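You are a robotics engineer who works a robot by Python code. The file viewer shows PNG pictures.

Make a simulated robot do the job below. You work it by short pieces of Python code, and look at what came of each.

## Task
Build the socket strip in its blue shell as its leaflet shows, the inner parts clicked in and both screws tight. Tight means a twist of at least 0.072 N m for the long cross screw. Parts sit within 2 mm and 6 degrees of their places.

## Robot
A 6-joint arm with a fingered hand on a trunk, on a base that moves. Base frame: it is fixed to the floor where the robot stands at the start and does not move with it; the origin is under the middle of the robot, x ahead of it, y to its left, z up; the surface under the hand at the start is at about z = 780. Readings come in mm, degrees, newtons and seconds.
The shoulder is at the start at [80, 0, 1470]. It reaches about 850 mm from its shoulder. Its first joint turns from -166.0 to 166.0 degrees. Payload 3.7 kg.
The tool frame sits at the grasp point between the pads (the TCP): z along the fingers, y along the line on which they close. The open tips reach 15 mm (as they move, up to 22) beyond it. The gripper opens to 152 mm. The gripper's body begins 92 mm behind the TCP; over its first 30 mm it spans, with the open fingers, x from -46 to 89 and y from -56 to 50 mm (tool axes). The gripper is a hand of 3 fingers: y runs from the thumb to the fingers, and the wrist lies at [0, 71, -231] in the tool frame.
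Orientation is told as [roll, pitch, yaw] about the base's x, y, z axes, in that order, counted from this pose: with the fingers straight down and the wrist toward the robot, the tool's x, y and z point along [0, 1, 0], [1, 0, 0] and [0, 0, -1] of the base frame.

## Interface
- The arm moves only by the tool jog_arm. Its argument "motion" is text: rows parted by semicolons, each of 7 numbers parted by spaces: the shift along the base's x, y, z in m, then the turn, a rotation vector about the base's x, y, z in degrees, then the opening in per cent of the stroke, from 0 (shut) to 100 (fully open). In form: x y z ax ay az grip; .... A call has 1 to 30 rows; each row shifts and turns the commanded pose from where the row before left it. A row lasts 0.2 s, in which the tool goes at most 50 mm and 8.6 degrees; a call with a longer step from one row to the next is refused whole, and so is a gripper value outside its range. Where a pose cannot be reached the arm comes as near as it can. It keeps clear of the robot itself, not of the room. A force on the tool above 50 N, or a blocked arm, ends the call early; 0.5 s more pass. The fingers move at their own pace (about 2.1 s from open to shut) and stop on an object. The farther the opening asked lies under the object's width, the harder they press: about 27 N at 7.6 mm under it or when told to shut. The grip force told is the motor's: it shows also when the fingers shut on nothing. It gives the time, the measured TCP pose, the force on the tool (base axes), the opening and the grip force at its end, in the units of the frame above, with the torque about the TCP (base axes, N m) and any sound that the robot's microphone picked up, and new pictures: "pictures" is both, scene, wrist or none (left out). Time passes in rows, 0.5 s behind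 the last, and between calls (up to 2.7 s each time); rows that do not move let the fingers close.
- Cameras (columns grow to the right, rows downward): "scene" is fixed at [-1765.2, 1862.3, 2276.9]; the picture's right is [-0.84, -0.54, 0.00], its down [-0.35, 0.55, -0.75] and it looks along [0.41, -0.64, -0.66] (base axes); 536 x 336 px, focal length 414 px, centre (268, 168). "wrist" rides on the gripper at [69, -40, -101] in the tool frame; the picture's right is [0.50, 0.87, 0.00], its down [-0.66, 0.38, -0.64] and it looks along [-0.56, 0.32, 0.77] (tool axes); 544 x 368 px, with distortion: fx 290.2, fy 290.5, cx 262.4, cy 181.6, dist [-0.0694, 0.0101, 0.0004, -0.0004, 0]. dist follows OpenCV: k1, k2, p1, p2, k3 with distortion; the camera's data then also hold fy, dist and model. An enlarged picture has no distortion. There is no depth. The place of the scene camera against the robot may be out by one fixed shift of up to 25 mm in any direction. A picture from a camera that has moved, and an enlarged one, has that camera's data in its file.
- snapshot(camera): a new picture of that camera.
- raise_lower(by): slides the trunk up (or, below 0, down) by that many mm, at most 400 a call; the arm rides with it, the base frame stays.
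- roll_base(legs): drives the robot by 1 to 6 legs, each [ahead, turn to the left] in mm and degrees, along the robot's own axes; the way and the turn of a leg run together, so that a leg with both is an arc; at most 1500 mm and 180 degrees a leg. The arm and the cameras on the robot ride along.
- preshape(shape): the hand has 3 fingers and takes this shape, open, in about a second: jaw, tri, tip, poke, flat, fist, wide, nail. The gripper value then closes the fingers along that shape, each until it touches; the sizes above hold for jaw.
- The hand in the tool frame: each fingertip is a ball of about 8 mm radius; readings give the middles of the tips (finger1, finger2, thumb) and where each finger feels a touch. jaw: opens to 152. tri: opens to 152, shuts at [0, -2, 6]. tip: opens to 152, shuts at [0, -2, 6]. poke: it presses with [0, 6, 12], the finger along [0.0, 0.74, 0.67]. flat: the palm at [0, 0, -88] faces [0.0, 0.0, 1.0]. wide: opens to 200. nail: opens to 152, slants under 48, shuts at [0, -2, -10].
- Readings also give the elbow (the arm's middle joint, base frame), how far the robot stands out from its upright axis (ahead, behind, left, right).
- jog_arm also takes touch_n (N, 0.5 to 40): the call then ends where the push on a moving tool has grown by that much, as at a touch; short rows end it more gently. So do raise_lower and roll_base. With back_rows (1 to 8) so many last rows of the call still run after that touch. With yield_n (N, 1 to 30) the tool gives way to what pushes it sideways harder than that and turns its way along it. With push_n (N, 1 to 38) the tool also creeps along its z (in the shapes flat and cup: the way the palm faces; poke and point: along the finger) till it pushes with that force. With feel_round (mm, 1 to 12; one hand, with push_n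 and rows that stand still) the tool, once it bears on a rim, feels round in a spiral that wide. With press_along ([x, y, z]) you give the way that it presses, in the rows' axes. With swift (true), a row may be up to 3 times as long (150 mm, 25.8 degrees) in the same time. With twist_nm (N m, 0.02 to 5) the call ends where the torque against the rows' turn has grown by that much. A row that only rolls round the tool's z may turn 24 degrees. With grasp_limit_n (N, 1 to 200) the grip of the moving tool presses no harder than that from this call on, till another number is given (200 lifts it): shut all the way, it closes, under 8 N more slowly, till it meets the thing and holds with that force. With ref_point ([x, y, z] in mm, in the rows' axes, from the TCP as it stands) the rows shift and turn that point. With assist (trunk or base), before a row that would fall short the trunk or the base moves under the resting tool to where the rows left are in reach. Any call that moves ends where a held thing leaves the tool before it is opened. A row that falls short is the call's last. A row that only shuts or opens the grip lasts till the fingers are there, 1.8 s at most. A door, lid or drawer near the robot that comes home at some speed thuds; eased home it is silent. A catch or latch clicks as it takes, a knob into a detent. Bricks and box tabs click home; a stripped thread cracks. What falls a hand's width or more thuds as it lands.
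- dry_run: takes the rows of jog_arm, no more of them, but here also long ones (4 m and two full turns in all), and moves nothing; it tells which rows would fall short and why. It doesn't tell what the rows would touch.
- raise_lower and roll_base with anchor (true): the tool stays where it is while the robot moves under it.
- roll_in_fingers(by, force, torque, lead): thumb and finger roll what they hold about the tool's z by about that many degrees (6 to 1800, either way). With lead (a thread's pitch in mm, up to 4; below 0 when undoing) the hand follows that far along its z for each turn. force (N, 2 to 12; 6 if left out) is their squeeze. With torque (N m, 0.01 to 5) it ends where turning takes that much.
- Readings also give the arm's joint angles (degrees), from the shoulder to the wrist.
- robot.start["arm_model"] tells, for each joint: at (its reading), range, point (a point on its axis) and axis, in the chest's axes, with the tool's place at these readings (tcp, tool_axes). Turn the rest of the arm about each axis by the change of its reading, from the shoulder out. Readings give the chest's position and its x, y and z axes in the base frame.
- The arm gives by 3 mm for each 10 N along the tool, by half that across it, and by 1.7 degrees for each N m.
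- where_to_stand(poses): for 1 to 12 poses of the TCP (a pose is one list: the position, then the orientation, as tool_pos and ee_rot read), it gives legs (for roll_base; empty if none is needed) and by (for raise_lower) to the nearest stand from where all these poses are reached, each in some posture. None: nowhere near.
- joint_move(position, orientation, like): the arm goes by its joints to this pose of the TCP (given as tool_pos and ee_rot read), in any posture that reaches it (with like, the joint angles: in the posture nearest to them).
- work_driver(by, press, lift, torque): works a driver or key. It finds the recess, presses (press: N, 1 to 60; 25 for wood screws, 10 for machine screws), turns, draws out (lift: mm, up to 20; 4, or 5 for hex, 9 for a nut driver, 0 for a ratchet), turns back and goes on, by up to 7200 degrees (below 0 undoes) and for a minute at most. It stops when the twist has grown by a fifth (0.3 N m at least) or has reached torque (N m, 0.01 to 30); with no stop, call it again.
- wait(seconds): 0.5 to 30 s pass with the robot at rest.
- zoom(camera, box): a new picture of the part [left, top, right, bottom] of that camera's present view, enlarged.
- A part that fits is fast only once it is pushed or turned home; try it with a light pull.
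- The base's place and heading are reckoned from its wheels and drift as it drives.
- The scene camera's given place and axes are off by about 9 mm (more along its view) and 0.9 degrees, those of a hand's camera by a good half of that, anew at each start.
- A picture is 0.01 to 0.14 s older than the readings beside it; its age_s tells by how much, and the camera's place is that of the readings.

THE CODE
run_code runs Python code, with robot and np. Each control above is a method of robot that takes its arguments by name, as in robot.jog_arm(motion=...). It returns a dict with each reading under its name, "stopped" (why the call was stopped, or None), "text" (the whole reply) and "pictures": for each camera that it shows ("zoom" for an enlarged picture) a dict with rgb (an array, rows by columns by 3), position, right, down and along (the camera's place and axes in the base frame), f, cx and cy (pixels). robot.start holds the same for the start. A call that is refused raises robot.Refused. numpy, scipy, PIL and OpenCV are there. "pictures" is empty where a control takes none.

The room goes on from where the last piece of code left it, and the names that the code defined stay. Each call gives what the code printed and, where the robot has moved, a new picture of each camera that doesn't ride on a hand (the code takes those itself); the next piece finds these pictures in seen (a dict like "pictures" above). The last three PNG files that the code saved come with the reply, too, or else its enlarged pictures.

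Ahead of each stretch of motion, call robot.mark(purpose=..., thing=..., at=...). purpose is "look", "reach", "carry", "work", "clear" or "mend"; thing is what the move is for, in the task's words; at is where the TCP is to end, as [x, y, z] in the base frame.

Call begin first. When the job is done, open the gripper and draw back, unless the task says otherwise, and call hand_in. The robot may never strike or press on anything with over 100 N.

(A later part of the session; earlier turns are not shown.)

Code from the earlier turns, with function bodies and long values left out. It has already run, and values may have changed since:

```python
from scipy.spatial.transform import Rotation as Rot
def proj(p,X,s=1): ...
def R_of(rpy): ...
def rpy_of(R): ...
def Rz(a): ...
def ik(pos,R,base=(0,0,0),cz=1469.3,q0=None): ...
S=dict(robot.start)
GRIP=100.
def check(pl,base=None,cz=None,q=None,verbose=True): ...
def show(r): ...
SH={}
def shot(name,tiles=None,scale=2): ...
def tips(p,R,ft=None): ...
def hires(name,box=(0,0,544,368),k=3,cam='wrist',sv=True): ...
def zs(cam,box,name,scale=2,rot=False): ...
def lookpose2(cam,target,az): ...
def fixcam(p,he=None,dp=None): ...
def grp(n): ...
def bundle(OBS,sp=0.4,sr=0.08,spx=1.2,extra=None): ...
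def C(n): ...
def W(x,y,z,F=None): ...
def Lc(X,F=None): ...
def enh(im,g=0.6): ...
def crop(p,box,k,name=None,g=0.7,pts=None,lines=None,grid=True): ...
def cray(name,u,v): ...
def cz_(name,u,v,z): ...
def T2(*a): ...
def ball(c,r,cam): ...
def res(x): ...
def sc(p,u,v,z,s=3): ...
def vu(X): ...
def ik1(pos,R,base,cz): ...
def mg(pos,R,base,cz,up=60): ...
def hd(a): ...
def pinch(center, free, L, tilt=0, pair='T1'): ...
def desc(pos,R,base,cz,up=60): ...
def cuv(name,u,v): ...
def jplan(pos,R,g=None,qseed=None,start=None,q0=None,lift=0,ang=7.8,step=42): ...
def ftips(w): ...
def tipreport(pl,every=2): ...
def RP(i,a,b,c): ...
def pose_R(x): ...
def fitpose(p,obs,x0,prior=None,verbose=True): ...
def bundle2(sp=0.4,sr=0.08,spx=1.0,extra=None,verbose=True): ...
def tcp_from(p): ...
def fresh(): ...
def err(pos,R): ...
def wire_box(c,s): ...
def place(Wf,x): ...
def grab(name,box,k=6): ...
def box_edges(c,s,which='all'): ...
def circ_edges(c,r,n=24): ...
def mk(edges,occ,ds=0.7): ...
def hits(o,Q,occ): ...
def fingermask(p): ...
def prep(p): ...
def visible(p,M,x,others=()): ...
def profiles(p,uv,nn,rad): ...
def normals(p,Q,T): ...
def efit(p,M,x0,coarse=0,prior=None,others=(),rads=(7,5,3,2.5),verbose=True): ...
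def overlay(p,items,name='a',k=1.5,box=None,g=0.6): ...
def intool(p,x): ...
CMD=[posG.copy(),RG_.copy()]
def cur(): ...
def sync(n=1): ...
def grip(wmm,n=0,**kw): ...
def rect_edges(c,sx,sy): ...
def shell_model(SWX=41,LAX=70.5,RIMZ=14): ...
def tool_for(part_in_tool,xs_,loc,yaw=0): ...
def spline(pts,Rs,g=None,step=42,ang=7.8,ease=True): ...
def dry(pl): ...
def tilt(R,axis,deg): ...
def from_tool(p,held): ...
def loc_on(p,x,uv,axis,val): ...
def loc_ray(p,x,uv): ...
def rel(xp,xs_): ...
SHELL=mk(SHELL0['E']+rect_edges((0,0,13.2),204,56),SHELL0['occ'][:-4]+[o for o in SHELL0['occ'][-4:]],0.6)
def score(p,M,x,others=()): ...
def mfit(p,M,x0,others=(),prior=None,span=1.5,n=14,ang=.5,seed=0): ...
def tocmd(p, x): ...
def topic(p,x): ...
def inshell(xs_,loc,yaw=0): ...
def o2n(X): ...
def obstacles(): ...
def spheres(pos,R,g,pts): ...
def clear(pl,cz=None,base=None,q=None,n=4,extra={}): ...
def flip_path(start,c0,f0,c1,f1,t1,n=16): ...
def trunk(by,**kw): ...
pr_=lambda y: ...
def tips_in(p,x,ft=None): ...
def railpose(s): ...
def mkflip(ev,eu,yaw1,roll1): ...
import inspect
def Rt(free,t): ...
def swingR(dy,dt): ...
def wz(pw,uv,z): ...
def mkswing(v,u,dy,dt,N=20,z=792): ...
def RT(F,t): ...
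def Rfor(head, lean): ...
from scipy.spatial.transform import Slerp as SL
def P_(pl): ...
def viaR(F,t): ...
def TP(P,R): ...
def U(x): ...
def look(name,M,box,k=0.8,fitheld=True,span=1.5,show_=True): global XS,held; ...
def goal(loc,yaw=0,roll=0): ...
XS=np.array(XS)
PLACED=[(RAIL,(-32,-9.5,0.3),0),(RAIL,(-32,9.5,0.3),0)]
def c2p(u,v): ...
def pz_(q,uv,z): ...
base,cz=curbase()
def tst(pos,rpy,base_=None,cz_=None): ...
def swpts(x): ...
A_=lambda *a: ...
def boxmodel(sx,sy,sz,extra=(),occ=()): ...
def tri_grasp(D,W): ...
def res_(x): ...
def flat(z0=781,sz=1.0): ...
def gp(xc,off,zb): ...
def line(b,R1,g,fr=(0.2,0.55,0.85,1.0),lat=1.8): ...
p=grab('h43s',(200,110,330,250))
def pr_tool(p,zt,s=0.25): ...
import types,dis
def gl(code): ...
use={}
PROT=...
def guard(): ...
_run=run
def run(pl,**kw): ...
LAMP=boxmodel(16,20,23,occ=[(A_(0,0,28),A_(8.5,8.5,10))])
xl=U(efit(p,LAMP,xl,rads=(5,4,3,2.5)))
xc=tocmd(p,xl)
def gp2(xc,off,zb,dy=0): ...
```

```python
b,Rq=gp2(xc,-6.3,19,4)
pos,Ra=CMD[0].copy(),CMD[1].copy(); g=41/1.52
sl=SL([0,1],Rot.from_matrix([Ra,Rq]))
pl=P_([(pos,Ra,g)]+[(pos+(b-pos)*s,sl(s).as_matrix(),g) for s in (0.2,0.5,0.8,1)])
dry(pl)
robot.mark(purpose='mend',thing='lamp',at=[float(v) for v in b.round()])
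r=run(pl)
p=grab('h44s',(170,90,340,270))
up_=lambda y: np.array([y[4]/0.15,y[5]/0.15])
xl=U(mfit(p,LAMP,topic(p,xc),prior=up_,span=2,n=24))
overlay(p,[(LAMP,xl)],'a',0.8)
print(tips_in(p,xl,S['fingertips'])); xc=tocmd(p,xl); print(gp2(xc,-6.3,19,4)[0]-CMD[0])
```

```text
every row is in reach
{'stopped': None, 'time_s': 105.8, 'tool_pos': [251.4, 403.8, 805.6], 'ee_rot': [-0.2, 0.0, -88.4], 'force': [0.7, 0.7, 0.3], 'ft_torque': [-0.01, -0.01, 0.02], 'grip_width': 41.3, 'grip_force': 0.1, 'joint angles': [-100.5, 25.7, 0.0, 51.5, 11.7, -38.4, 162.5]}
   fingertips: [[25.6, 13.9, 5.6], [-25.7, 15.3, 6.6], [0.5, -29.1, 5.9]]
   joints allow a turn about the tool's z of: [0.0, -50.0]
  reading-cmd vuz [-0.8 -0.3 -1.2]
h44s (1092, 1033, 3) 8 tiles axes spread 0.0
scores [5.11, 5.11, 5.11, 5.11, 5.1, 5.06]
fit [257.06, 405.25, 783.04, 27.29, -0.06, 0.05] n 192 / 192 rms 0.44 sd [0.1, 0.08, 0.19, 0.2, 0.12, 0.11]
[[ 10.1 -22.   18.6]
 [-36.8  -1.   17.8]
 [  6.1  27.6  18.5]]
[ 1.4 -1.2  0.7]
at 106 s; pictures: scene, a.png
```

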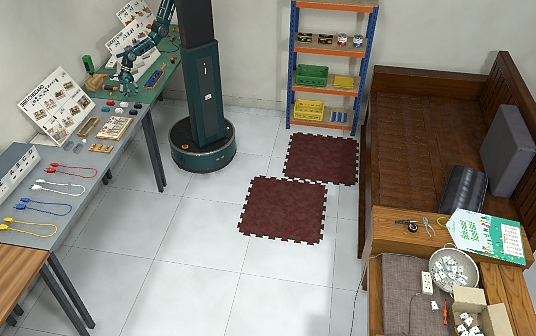

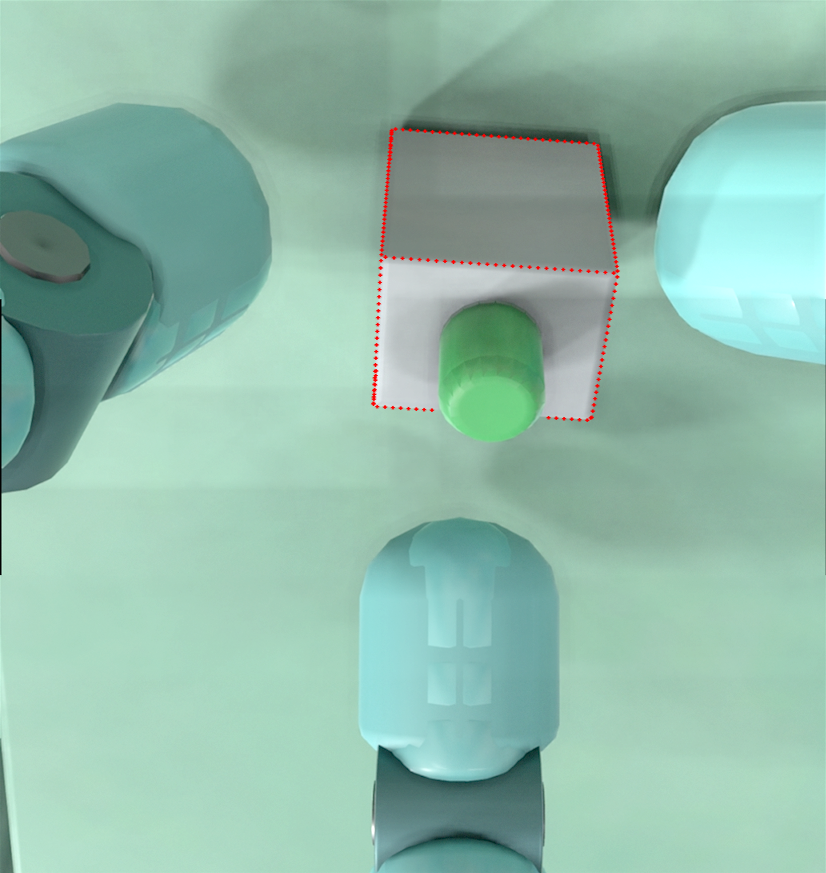

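```python
b=CMD[0]+pose_R(xc)@A_(-0.3,-2.4,0.4); Rq=CMD[1].copy()
pl=P_([(b,Rq,GRIP),(b,Rq,GRIP),(b,Rq,0)]+[(b,Rq,0)]*5)
r=run(pl,grasp_limit_n=8)
p=grab('h45s',(190,90,330,250))
xl=U(mfit(p,LAMP,topic(p,xc),prior=lambda y: np.array([y[4]/2,y[5]/2]),span=2,n=30,ang=3))
overlay(p,[(LAMP,xl)],'a',1.0)
print(tips_in(p,xl,S['fingertips'])); held=intool(p,xl)
```

```text
{'stopped': None, 'time_s': 108.3, 'tool_pos': [252.7, 401.1, 807.4], 'ee_rot': [-0.2, 0.0, -88.4], 'force': [0.0, -0.1, 0.2], 'ft_torque': [0.0, 0.01, 0.02], 'grip_width': 16.0, 'grip_force': 5.5, 'joint angles': [-100.3, 25.0, 0.0, 52.9, 11.7, -39.1, 162.3]}
   mean force: [0.04, 0.23, 0.07]
   fingertips: [[17.5, 10.0, 6.0], [-5.0, 3.3, 4.7], [0.1, -16.4, 6.1]]
   touch: [[14.6, 5.5, 5.9], [1.1, -0.1, 6.5], [2.2, -12.5, 6.5]]
   joints allow a turn about the tool's z of: [0.0, -50.0]
  reading-cmd vuz [-0.5 -0.9  0.2]
h45s (968, 849, 3) 6 tiles axes spread 0.0
scores [3.79, 3.62, 3.5, 3.4, 3.32, 3.06]
fit [257.07, 403.75, 781.75, 31.37, -0.8, 4.01] n 125 / 127 rms 0.74 sd [0.15, 0.15, 0.35, 0.41, 0.42, 0.2]
[[  2.1 -16.7  18.9]
 [-14.2   0.2  19.4]
 [  0.   14.9  19.2]]
at 108 s; pictures: scene, a.png
```

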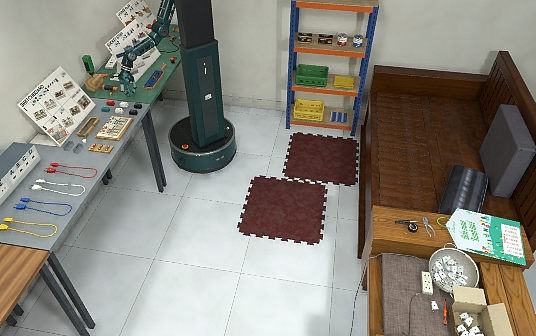

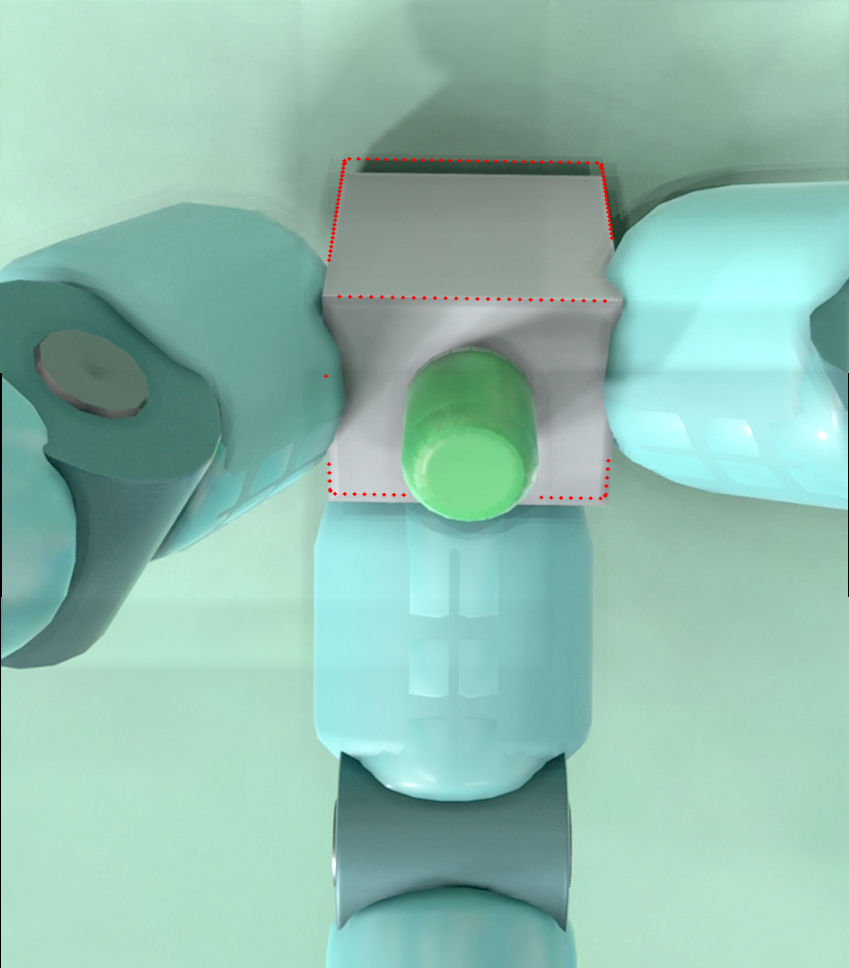

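```python
obs=[(A_(8,10,0),A_(343,173)),(A_(8,-10,0),A_(602,177)),(A_(8,10,23),A_(323,297)),(A_(8,-10,23),A_(622,301)),(A_(-8,10,23),A_(326,501)),(A_(-8,-10,23),A_(607,504))]
xl=U(fitpose(p,obs,xl))
xl=U(efit(p,LAMP,xl,rads=(3,2.5,2.5)))
overlay(p,[(LAMP,xl)],'a',1.0)
print(tips_in(p,xl,S['fingertips'])); held=intool(p,xl)
b,Rq=goal((70.5,0,22)); print(b,rpy_of(Rq),tst(b,rpy_of(Rq)))
```

```text
pose [256.4, 403.38, 782.99, 31.32, -0.7, 7.03] rms 1.03 max 2.2
fit [256.75, 403.55, 783.55, 31.46, -0.76, 7.01] n 108 / 109 rms 0.58 sd [0.17, 0.15, 0.39, 0.4, 0.38, 0.19]
[[  1.6 -16.7  17.3]
 [-14.6   0.3  16.9]
 [ -0.4  14.9  17.4]]
[234.5 233.  838.6] [ 5.5  4.1 -6.3] ([-85, 4, 90, 44, -101, 75], 0.0)
at 108 s; pictures: a.png
```

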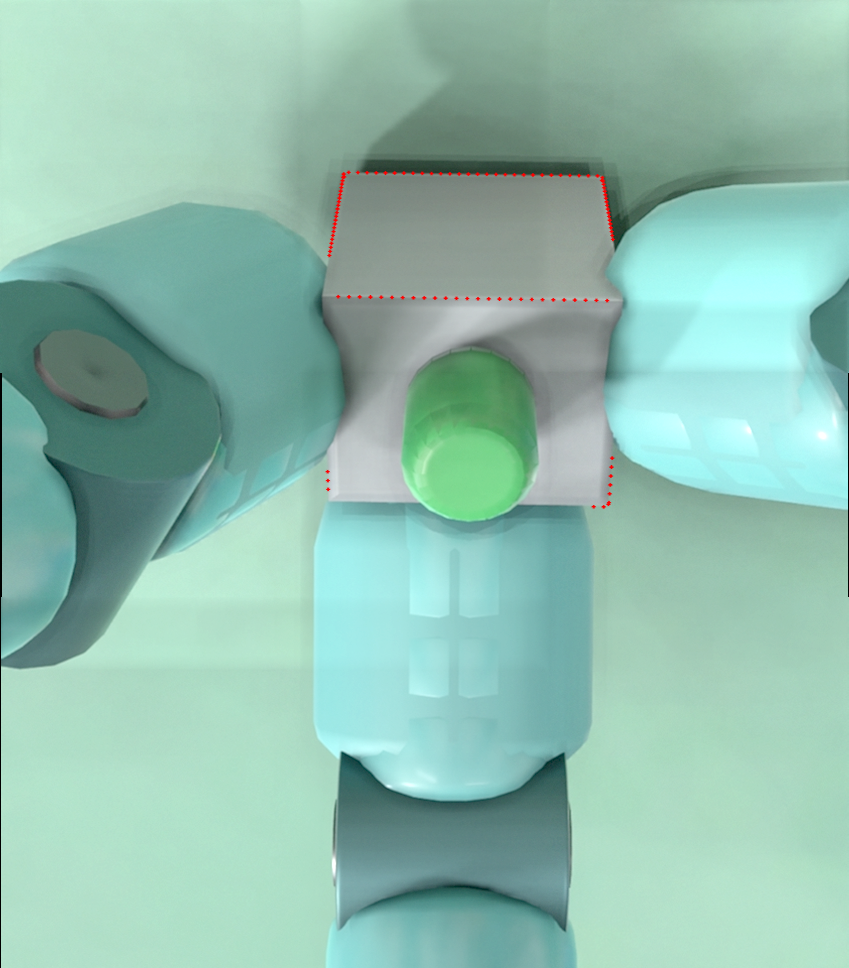

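```python
pos,Ra=CMD[0].copy(),CMD[1].copy()
b,Rq=goal((70.5,0,20))
sl=SL([0,1],Rot.from_matrix([Ra,Rq]))
pl=spline([pos,pos+A_(0,-2,22),(pos+b)/2+A_(0,0,30),b+A_(3,14,7),b],[Ra,Ra,sl(0.5).as_matrix(),sl(0.95).as_matrix(),Rq],0,step=32)
print([np.round(np.array(a)+Q@held[0]).tolist() for a,Q,_ in pl]); clear(pl); dry(pl)
robot.mark(purpose='carry',thing='lamp',at=[float(v) for v in b.round()])
r=run(pl)
p,xh,xs_=look('h46s',LAMP,(150,40,380,320))
```

```text
[[259.0, 405.0, 784.0], [259.0, 404.0, 799.0], [258.0, 398.0, 812.0], [257.0, 387.0, 819.0], [254.0, 372.0, 824.0], [251.0, 355.0, 827.0], [248.0, 338.0, 829.0], [246.0, 323.0, 829.0], [244.0, 310.0, 829.0], [242.0, 299.0, 828.0], [240.0, 286.0, 826.0], [238.0, 272.0, 824.0], [235.0, 254.0, 821.0], [231.0, 242.0, 814.0]]
rows 13 ikerr 0.0 margin 7.4 q [ -85.    3.   90.   44. -101.   75.] {'leaf1': (107.0, 'f1m', 8), 'leaf2': (476.2, 'wrist', 13), 'wall': (269.0, 'cam', 0), 'table': (33.2, 'thk', 0)}
every row is in reach
{'stopped': None, 'time_s': 111.4, 'tool_pos': [234.0, 232.8, 836.3], 'ee_rot': [5.4, 3.9, -6.1], 'force': [0.3, 0.0, -0.6], 'ft_torque': [-0.01, -0.05, 0.05], 'grip_width': 17.0, 'grip_force': 5.2, 'joint angles': [-85.3, 3.4, 0.0, 89.4, 43.9, -100.6, 75.0]}
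   fingertips: [[16.7, 10.0, 5.1], [-5.0, 3.3, 4.7], [0.1, -16.4, 6.1]]
   touch: [[14.0, 5.0, 4.7], [0.3, 0.0, 5.4], [2.7, -11.6, 5.0]]
   joints allow a turn about the tool's z of: [90.0, -30.0]
  reading-cmd vuz [-0.5  0.  -0.3]
h46s (1722, 1426, 3) 15 tiles axes spread 0.0
fit [230.37, 241.58, 813.95, 113.6, -0.49, -1.54] n 107 / 107 rms 0.27 sd [0.11, 0.13, 0.37, 0.38, 0.39, 0.18]
scores [3.08, 2.56, 1.98, 1.96, 1.59, 1.54]
fit [259.68, 176.19, 794.09, 113.2, 0.73, 0.62] n 896 / 1027 rms 0.69 sd [0.04, 0.03, 0.07, 0.01, 0.22, 0.05]
part in shell: xyz [71.43, 1.44, 20.62] rot xyz [-1.23, -2.15, 0.42]
XS [260.43, 176.83, 794.56, 113.07, 0.85, 0.49]
at 111 s; pictures: scene, a.png
```

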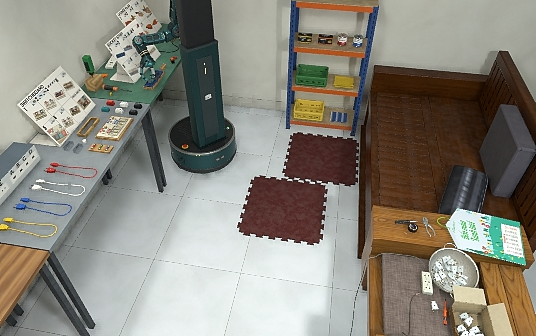

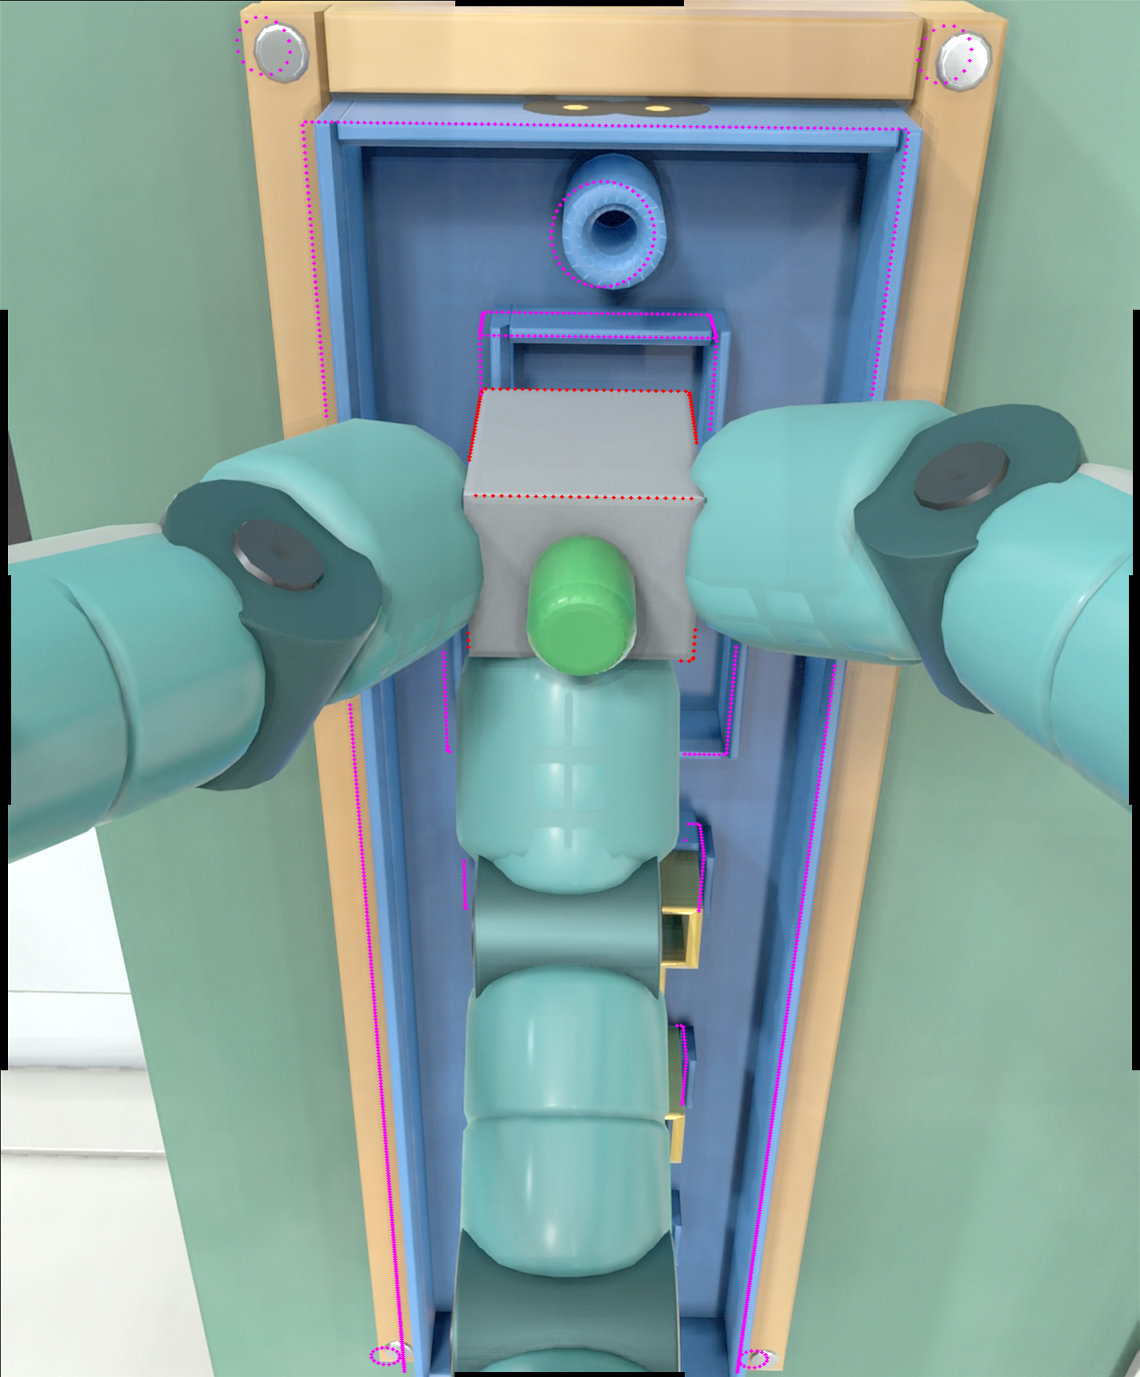

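```python
import io,contextlib
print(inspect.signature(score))
def gfit(p,M,x0,others=(),prior=None,gx=(-1.6,0,1.6),gy=(-2.4,-1.2,0,1.2,2.4),gz=(0,)):
    res=[]
    for dx in gx:
        for dy in gy:
          for dz in gz:
            x=np.array(x0,float).copy(); x[:3]+=pose_R(x0)@A_(dx,dy,dz)
            try:
                with contextlib.redirect_stdout(io.StringIO()):
                    y=U(efit(p,M,x,prior=prior,others=others,rads=(8,5,3,2.5),verbose=False))
                res.append((score(p,M,y,others),y))
            except Exception as ex: pass
    res.sort(key=lambda t:-t[0]); print('scores',[round(float(a),2) for a,_ in res[:8]])
    return U(efit(p,M,res[0][1],prior=prior,others=others,rads=(3,2.5)))
def look(name,M,box,k=0.8,fitheld=True,show_=True,pic=None):
    global XS,held
    p=pic if pic is not None else grab(name,box)
    x_s=topic(p,np.array(XS)); xh=from_tool(p,held)
    if fitheld: xh=U(efit(p,M,xh)); held=intool(p,xh)
    oth=[(M,xh)]+[(m,np.array(inshell(x_s,l,y),float)) for m,l,y in PLACED]
    x_s=gfit(p,SHELL,x_s,others=oth,prior=lambda y: np.array([y[4]/0.15,y[5]/0.3]))
    rel(xh,x_s); XS=tocmd(p,x_s); print('XS',np.round(XS,2).tolist())
    if show_: overlay(p,[(M,xh),(SHELL,x_s)],'a',k)
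    return p,xh,x_s
p,xh,xs_=look('h46s',LAMP,None,pic=p)
```

```text
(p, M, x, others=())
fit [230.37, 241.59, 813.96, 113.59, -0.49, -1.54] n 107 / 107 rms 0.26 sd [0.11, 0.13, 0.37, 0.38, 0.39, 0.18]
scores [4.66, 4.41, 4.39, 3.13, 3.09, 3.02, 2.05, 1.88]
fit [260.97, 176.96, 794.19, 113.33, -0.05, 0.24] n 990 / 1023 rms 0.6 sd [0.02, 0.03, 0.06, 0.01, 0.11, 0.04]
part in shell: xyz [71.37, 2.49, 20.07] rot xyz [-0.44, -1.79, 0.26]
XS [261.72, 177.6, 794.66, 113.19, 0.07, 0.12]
at 111 s; pictures: a.png
```

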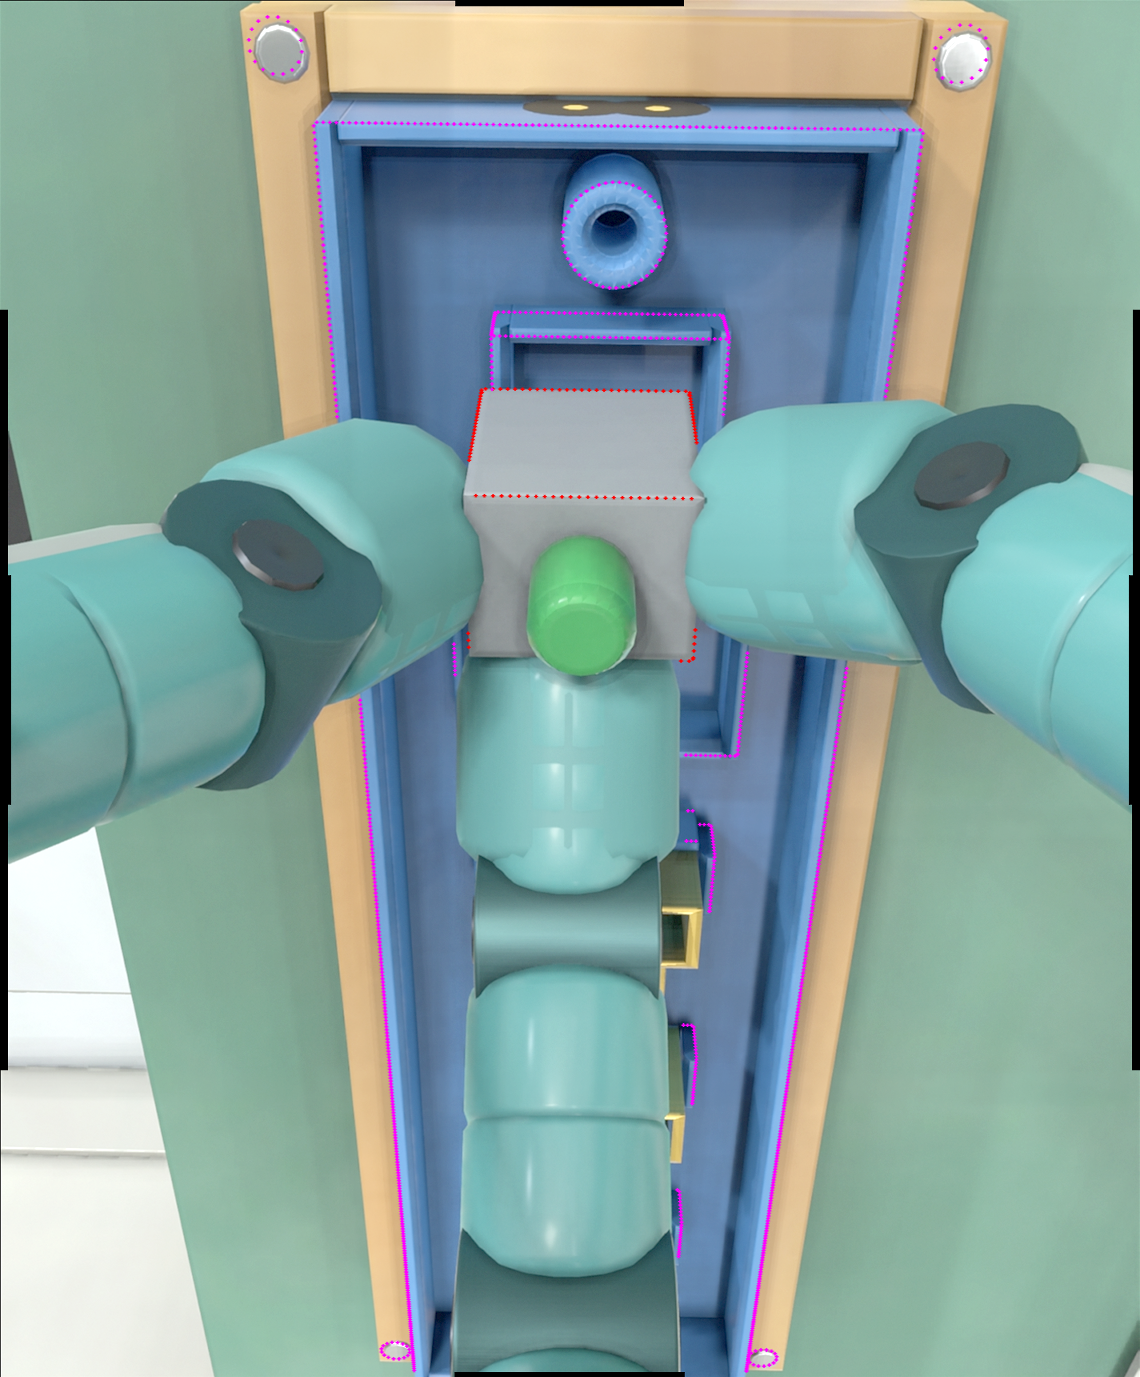

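```python
b,Rq=goal((70.5,0,10.5))
pl=line(b,Rq,0,fr=(0.35,0.75,1.0))
robot.mark(purpose='carry',thing='lamp',at=[float(v) for v in b.round()])
r=run(pl,touch_n=4)
p,xh,xs_=look('h47s',LAMP,(170,40,360,300))
```

```text
{'stopped': None, 'time_s': 112.5, 'tool_pos': [237.0, 233.9, 825.5], 'ee_rot': [3.6, 3.5, -6.9], 'force': [-0.6, -0.3, -0.1], 'ft_torque': [-0.01, -0.04, -0.02], 'grip_width': 17.4, 'grip_force': 6.0, 'joint angles': [-85.4, 4.9, 0.0, 85.7, 42.9, -99.8, 75.2]}
   fingertips: [[16.7, 10.0, 5.1], [-5.0, 3.3, 4.7], [0.1, -16.4, 6.1]]
   touch: [[13.7, 5.1, 5.1], [0.8, 0.5, 4.7], [2.4, -12.8, 5.0]]
   joints allow a turn about the tool's z of: [90.0, -30.0]
  reading-cmd vuz [ 0.1  0.1 -1.8]
h47s (1590, 1175, 3) 15 tiles axes spread 0.0
fit [232.67, 241.5, 804.92, 113.21, 0.56, 0.39] n 105 / 105 rms 0.21 sd [0.11, 0.14, 0.36, 0.38, 0.38, 0.18]
scores [4.37, 4.14, 4.08, 2.62, 2.57, 2.54, 2.38, 2.33]
fit [259.08, 176.57, 794.39, 113.28, -0.05, -0.28] n 910 / 949 rms 0.69 sd [0.02, 0.04, 0.06, 0.01, 0.12, 0.06]
part in shell: xyz [70.13, -1.4, 10.19] rot xyz [0.61, 0.68, -0.07]
XS [260.3, 177.5, 794.48, 113.33, -0.16, -0.37]
at 112 s; pictures: scene, a.png
```

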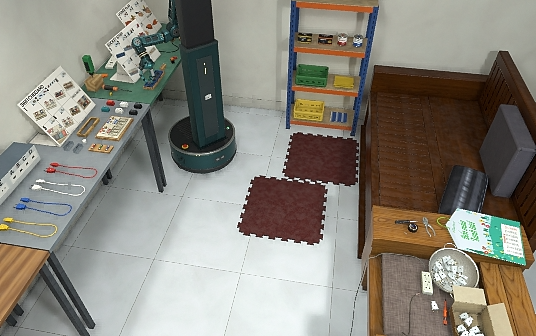

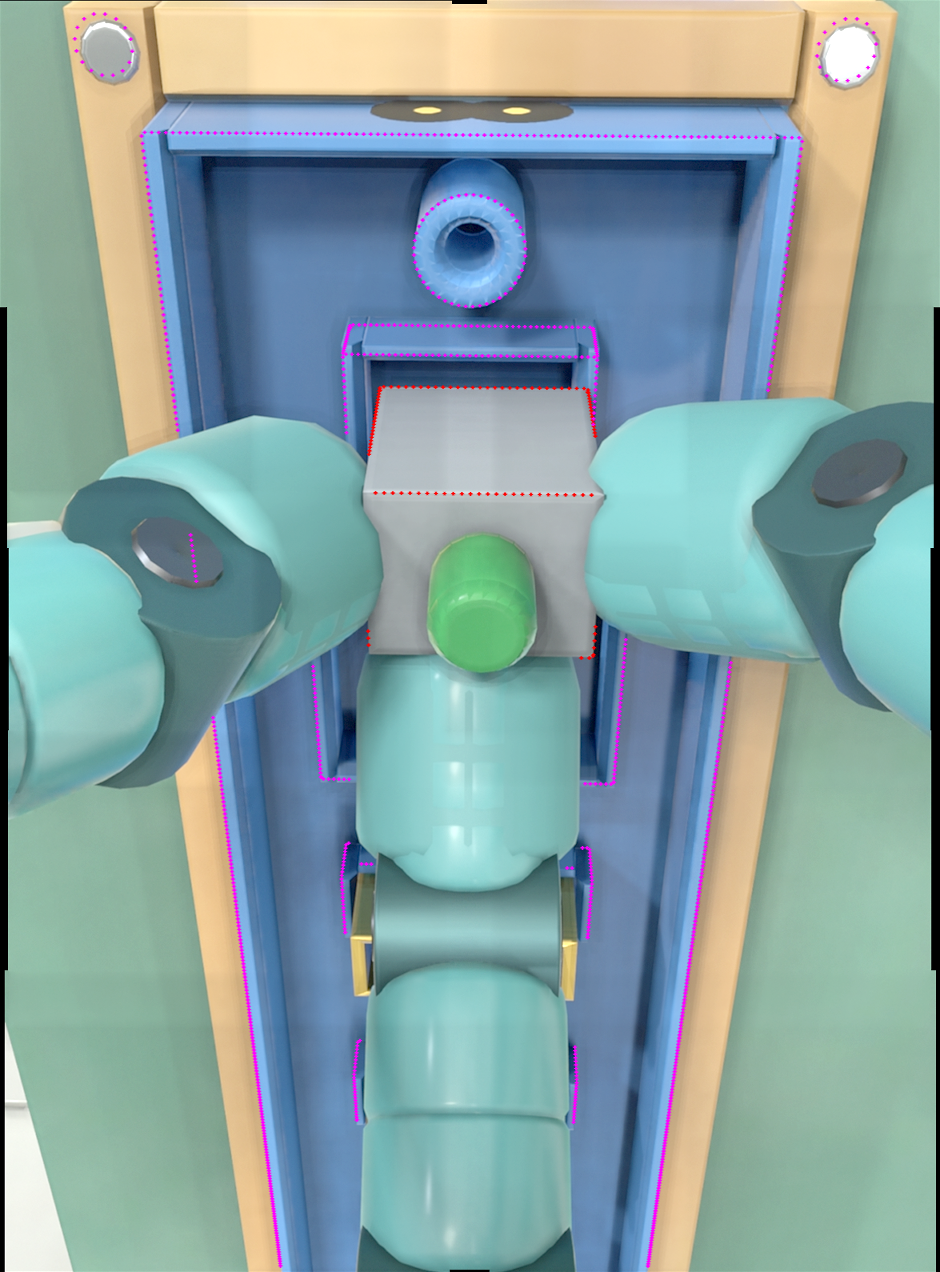

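```python
def press(dx,dy,dzs,touch=7,Rq=None,g=0,**kw):
    Rs_=Rz(XS[3]); c=CMD[0]+CMD[1]@held[0]; Rq=CMD[1].copy() if Rq is None else Rq
    pl=P_([(c+Rs_@A_(dx,dy,-dz)-Rq@held[0],Rq,g) for dz in dzs])
    r=run(pl,touch_n=touch,**kw); return r
robot.mark(purpose='work',thing='lamp',at=[float(v) for v in goal((70.5,0,0))[0].round()])
r=press(0.3,1.05,(0.7,2.5,4.5,6.5,8.5,10,11.2,12.2))
p,xh,xs_=look('h48s',LAMP,(170,40,360,300))
```

```text
{'stopped': "stopped in row 7: the force on the tool changed by as much as was asked; the commanded pose now lies on the row's line, as far along as the tool got", 'time_s': 114.3, 'tool_pos': [236.4, 233.5, 821.2], 'ee_rot': [3.7, 3.5, -6.7], 'force': [0.9, 0.8, 0.5], 'ft_torque': [0.0, -0.01, -0.02], 'grip_width': 16.9, 'grip_force': 8.1, 'joint angles': [-85.5, 4.9, 0.0, 84.7, 42.8, -99.0, 74.5]}
   fingertips: [[16.7, 10.0, 5.1], [-5.0, 3.3, 4.7], [-0.2, -17.1, 5.4]]
   touch: [[14.1, 5.4, 5.1], [0.7, -0.6, 5.2], [2.8, -11.8, 6.1]]
   joints allow a turn about the tool's z of: [90.0, -30.0]
   stopped in row 7: the force on the tool changed by as much as was asked; the commanded pose now lies on the row's line, as far along as the tool got
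  reading-cmd vuz [ 0.4 -0.3  6.1]
h48s (1590, 1175, 3) 15 tiles axes spread 0.0
fit [231.5, 242.15, 802.27, 113.24, 0.04, 1.08] n 103 / 103 rms 0.48 sd [0.11, 0.16, 0.41, 0.39, 0.41, 0.18]
scores [4.54, 4.14, 3.71, 2.92, 2.66, 2.54, 2.49, 2.14]
fit [259.42, 177.09, 795.57, 113.24, 0.02, -0.24] n 868 / 913 rms 0.57 sd [0.02, 0.03, 0.06, 0.01, 0.11, 0.05]
part in shell: xyz [70.83, -0.02, 6.41] rot xyz [0.02, 1.32, -0.01]
XS [260.41, 177.19, 794.44, 113.27, -0.06, -0.24]
at 114 s; pictures: scene, a.png
```

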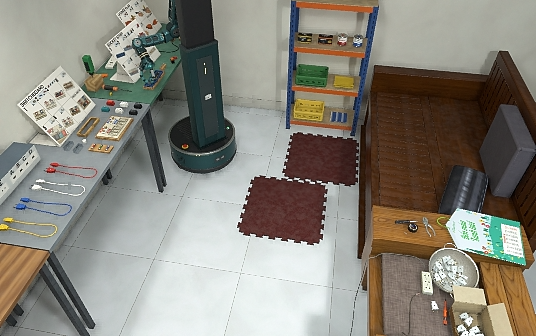

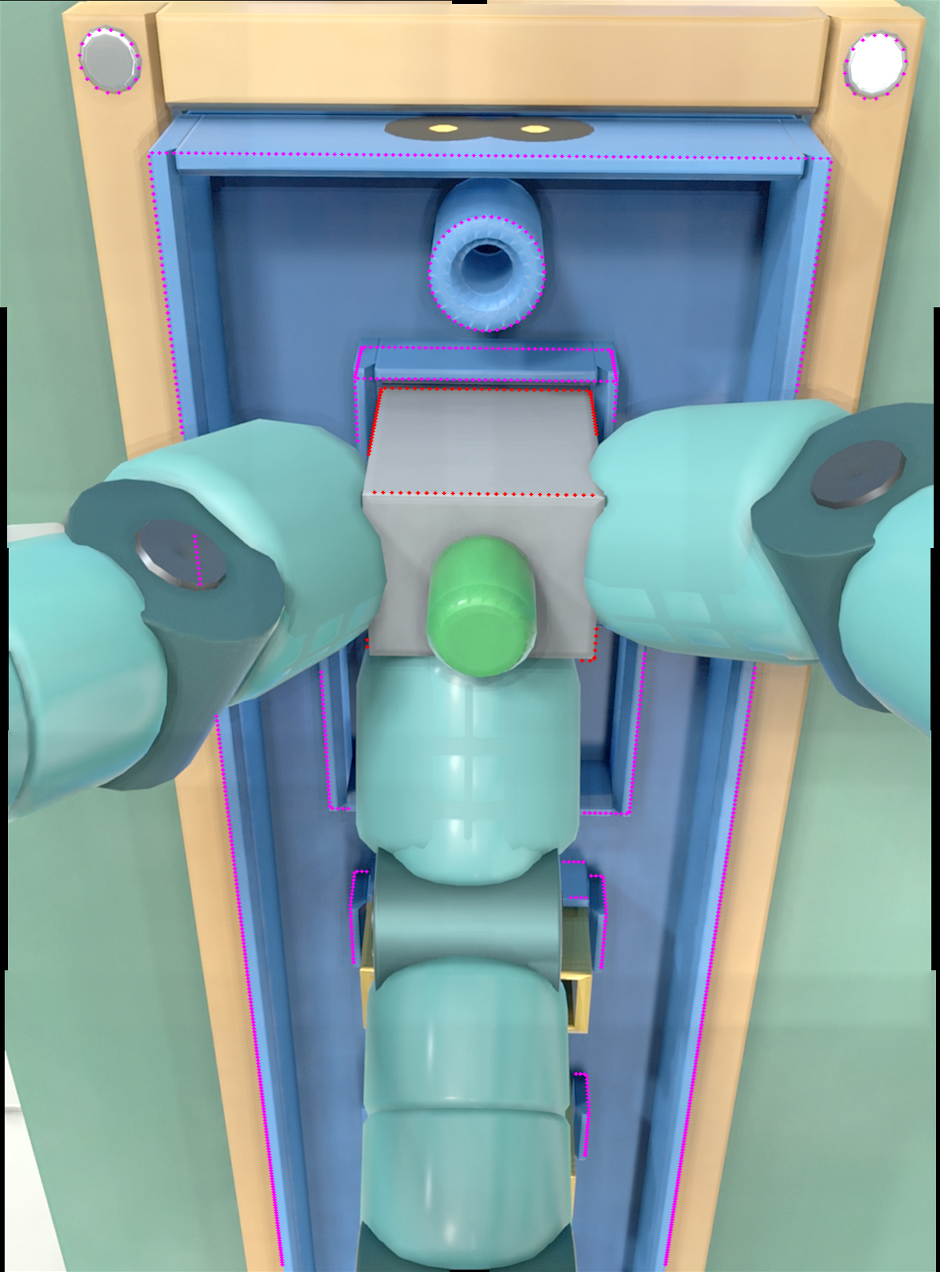

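```python
c=CMD[0].copy(); Rq=CMD[1].copy()
pl=P_([(c+A_(0,0,-dz),Rq,0) for dz in (1,2,3,4,4.5,4.5,4.5)])
r=run(pl)
f_=np.array(S['mean force']); print('force in shell',(Rz(XS[3]).T@f_).round(1))
XS0=XS.copy()
p,xh,xs_=look('h49s',LAMP,(190,60,340,260),k=1.0)
```

```text
{'stopped': None, 'time_s': 116.2, 'tool_pos': [235.3, 233.0, 820.7], 'ee_rot': [3.9, 3.6, -6.9], 'force': [-0.3, -1.8, 8.8], 'ft_torque': [0.07, 0.03, 0.03], 'grip_width': 16.9, 'grip_force': 8.2, 'joint angles': [-85.5, 5.0, 0.0, 84.2, 42.8, -98.6, 74.0]}
   mean force: [-0.28, -1.69, 8.25]
   fingertips: [[16.7, 10.0, 5.1], [-5.0, 3.3, 4.7], [-0.2, -17.1, 5.4]]
   touch: [[14.6, 5.0, 4.5], [1.0, 0.3, 5.0], [3.3, -12.4, 4.4]]
   joints allow a turn about the tool's z of: [90.0, -30.0]
  reading-cmd vuz [-0.3 -0.3  2.9]
force in shell [-1.4  0.9  8.2]
h49s (1214, 917, 3) 8 tiles axes spread 0.0
fit [231.68, 242.75, 800.24, 113.16, -0.1, -0.5] n 103 / 103 rms 0.35 sd [0.11, 0.14, 0.38, 0.41, 0.42, 0.18]
scores [4.0, 3.69, 3.23, 2.52, 2.46, 2.43, 2.43, 2.29]
fit [260.46, 175.55, 794.56, 113.19, 0.0, -0.36] n 570 / 665 rms 0.64 sd [0.03, 0.05, 0.09, 0.02, 0.13, 0.09]
part in shell: xyz [73.15, -0.01, 5.22] rot xyz [-0.1, -0.14, -0.04]
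XS [261.13, 175.29, 791.75, 113.24, 0.07, 0.03]
at 116 s; pictures: scene, a.png
```

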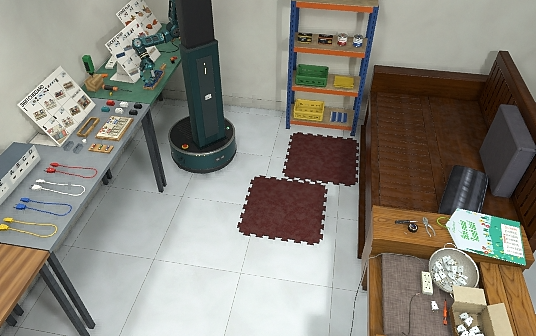

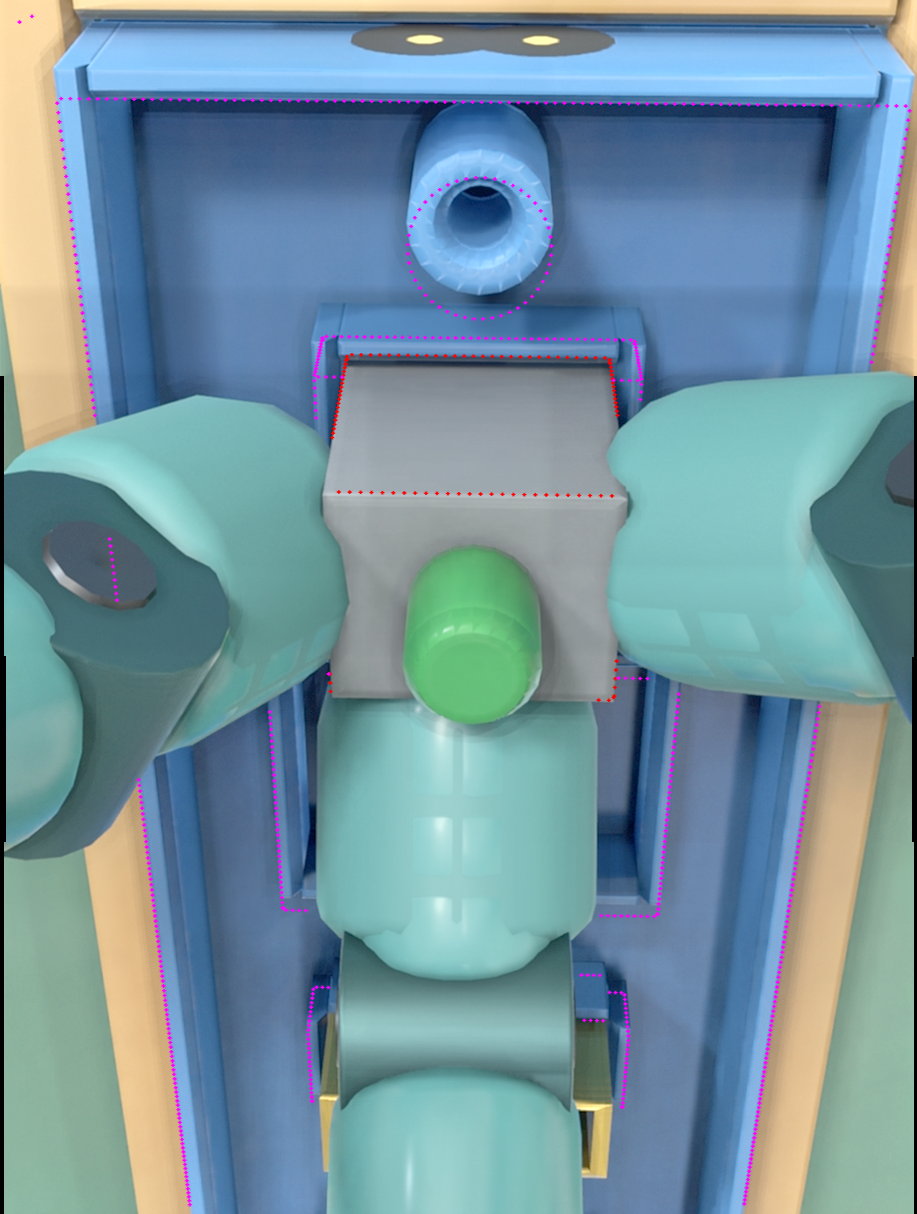

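```python
XS=XS0.copy()
crop(p,(290,280,670,440),3,'a',g=0.6)
Pk=XS[:3]+pose_R(XS)@A_(70.5,0,4)
for k in SH:
    q=C(k)
    uv=proj(q,Pk)[0]; d=(Pk-q['position'])@q['along']
    if d>0 and 0<uv[0]<q['rgb'].shape[1] and 0<uv[1]<q['rgb'].shape[0]: print(k,uv.round(),round(d),round(q['f']))
```

```text
h2 [1369.  719.] 281 871
h2s [1078. 1007.] 281 1741
h3 [1019.  935.] 238 871
h3s [ 940. 1704.] 238 1741
h30e [ 84. 935.] 657 871
h46s [754. 518.] 152 1741
h47s [605. 542.] 143 1741
h48s [617. 571.] 141 1741
h49s [482. 456.] 139 1741
at 116 s; pictures: a.png
```

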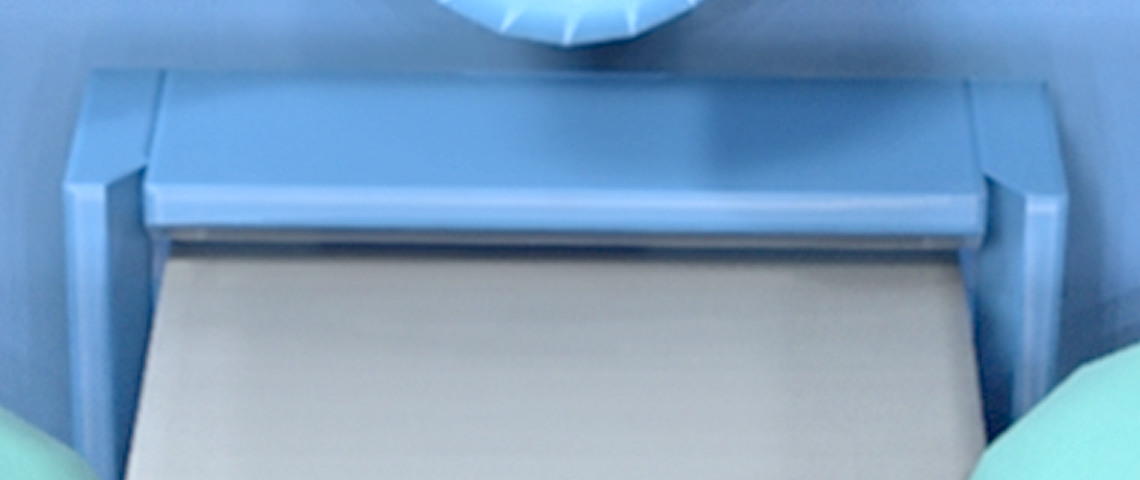

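```python
q=C('h3s'); print(q['rgb'].shape); crop(q,(740,1480,1140,min(1880,q['rgb'].shape[0])),2.5,'a',g=0.55)
q=C('h2s'); crop(q,(900,830,1260,1190),2.7,'b',g=0.55)
q=C('h46s'); crop(q,(580,350,940,560),3,'c',g=0.5)
```

```text
(1977, 1316, 3)
at 116 s; pictures: a.png, b.png, c.png
```

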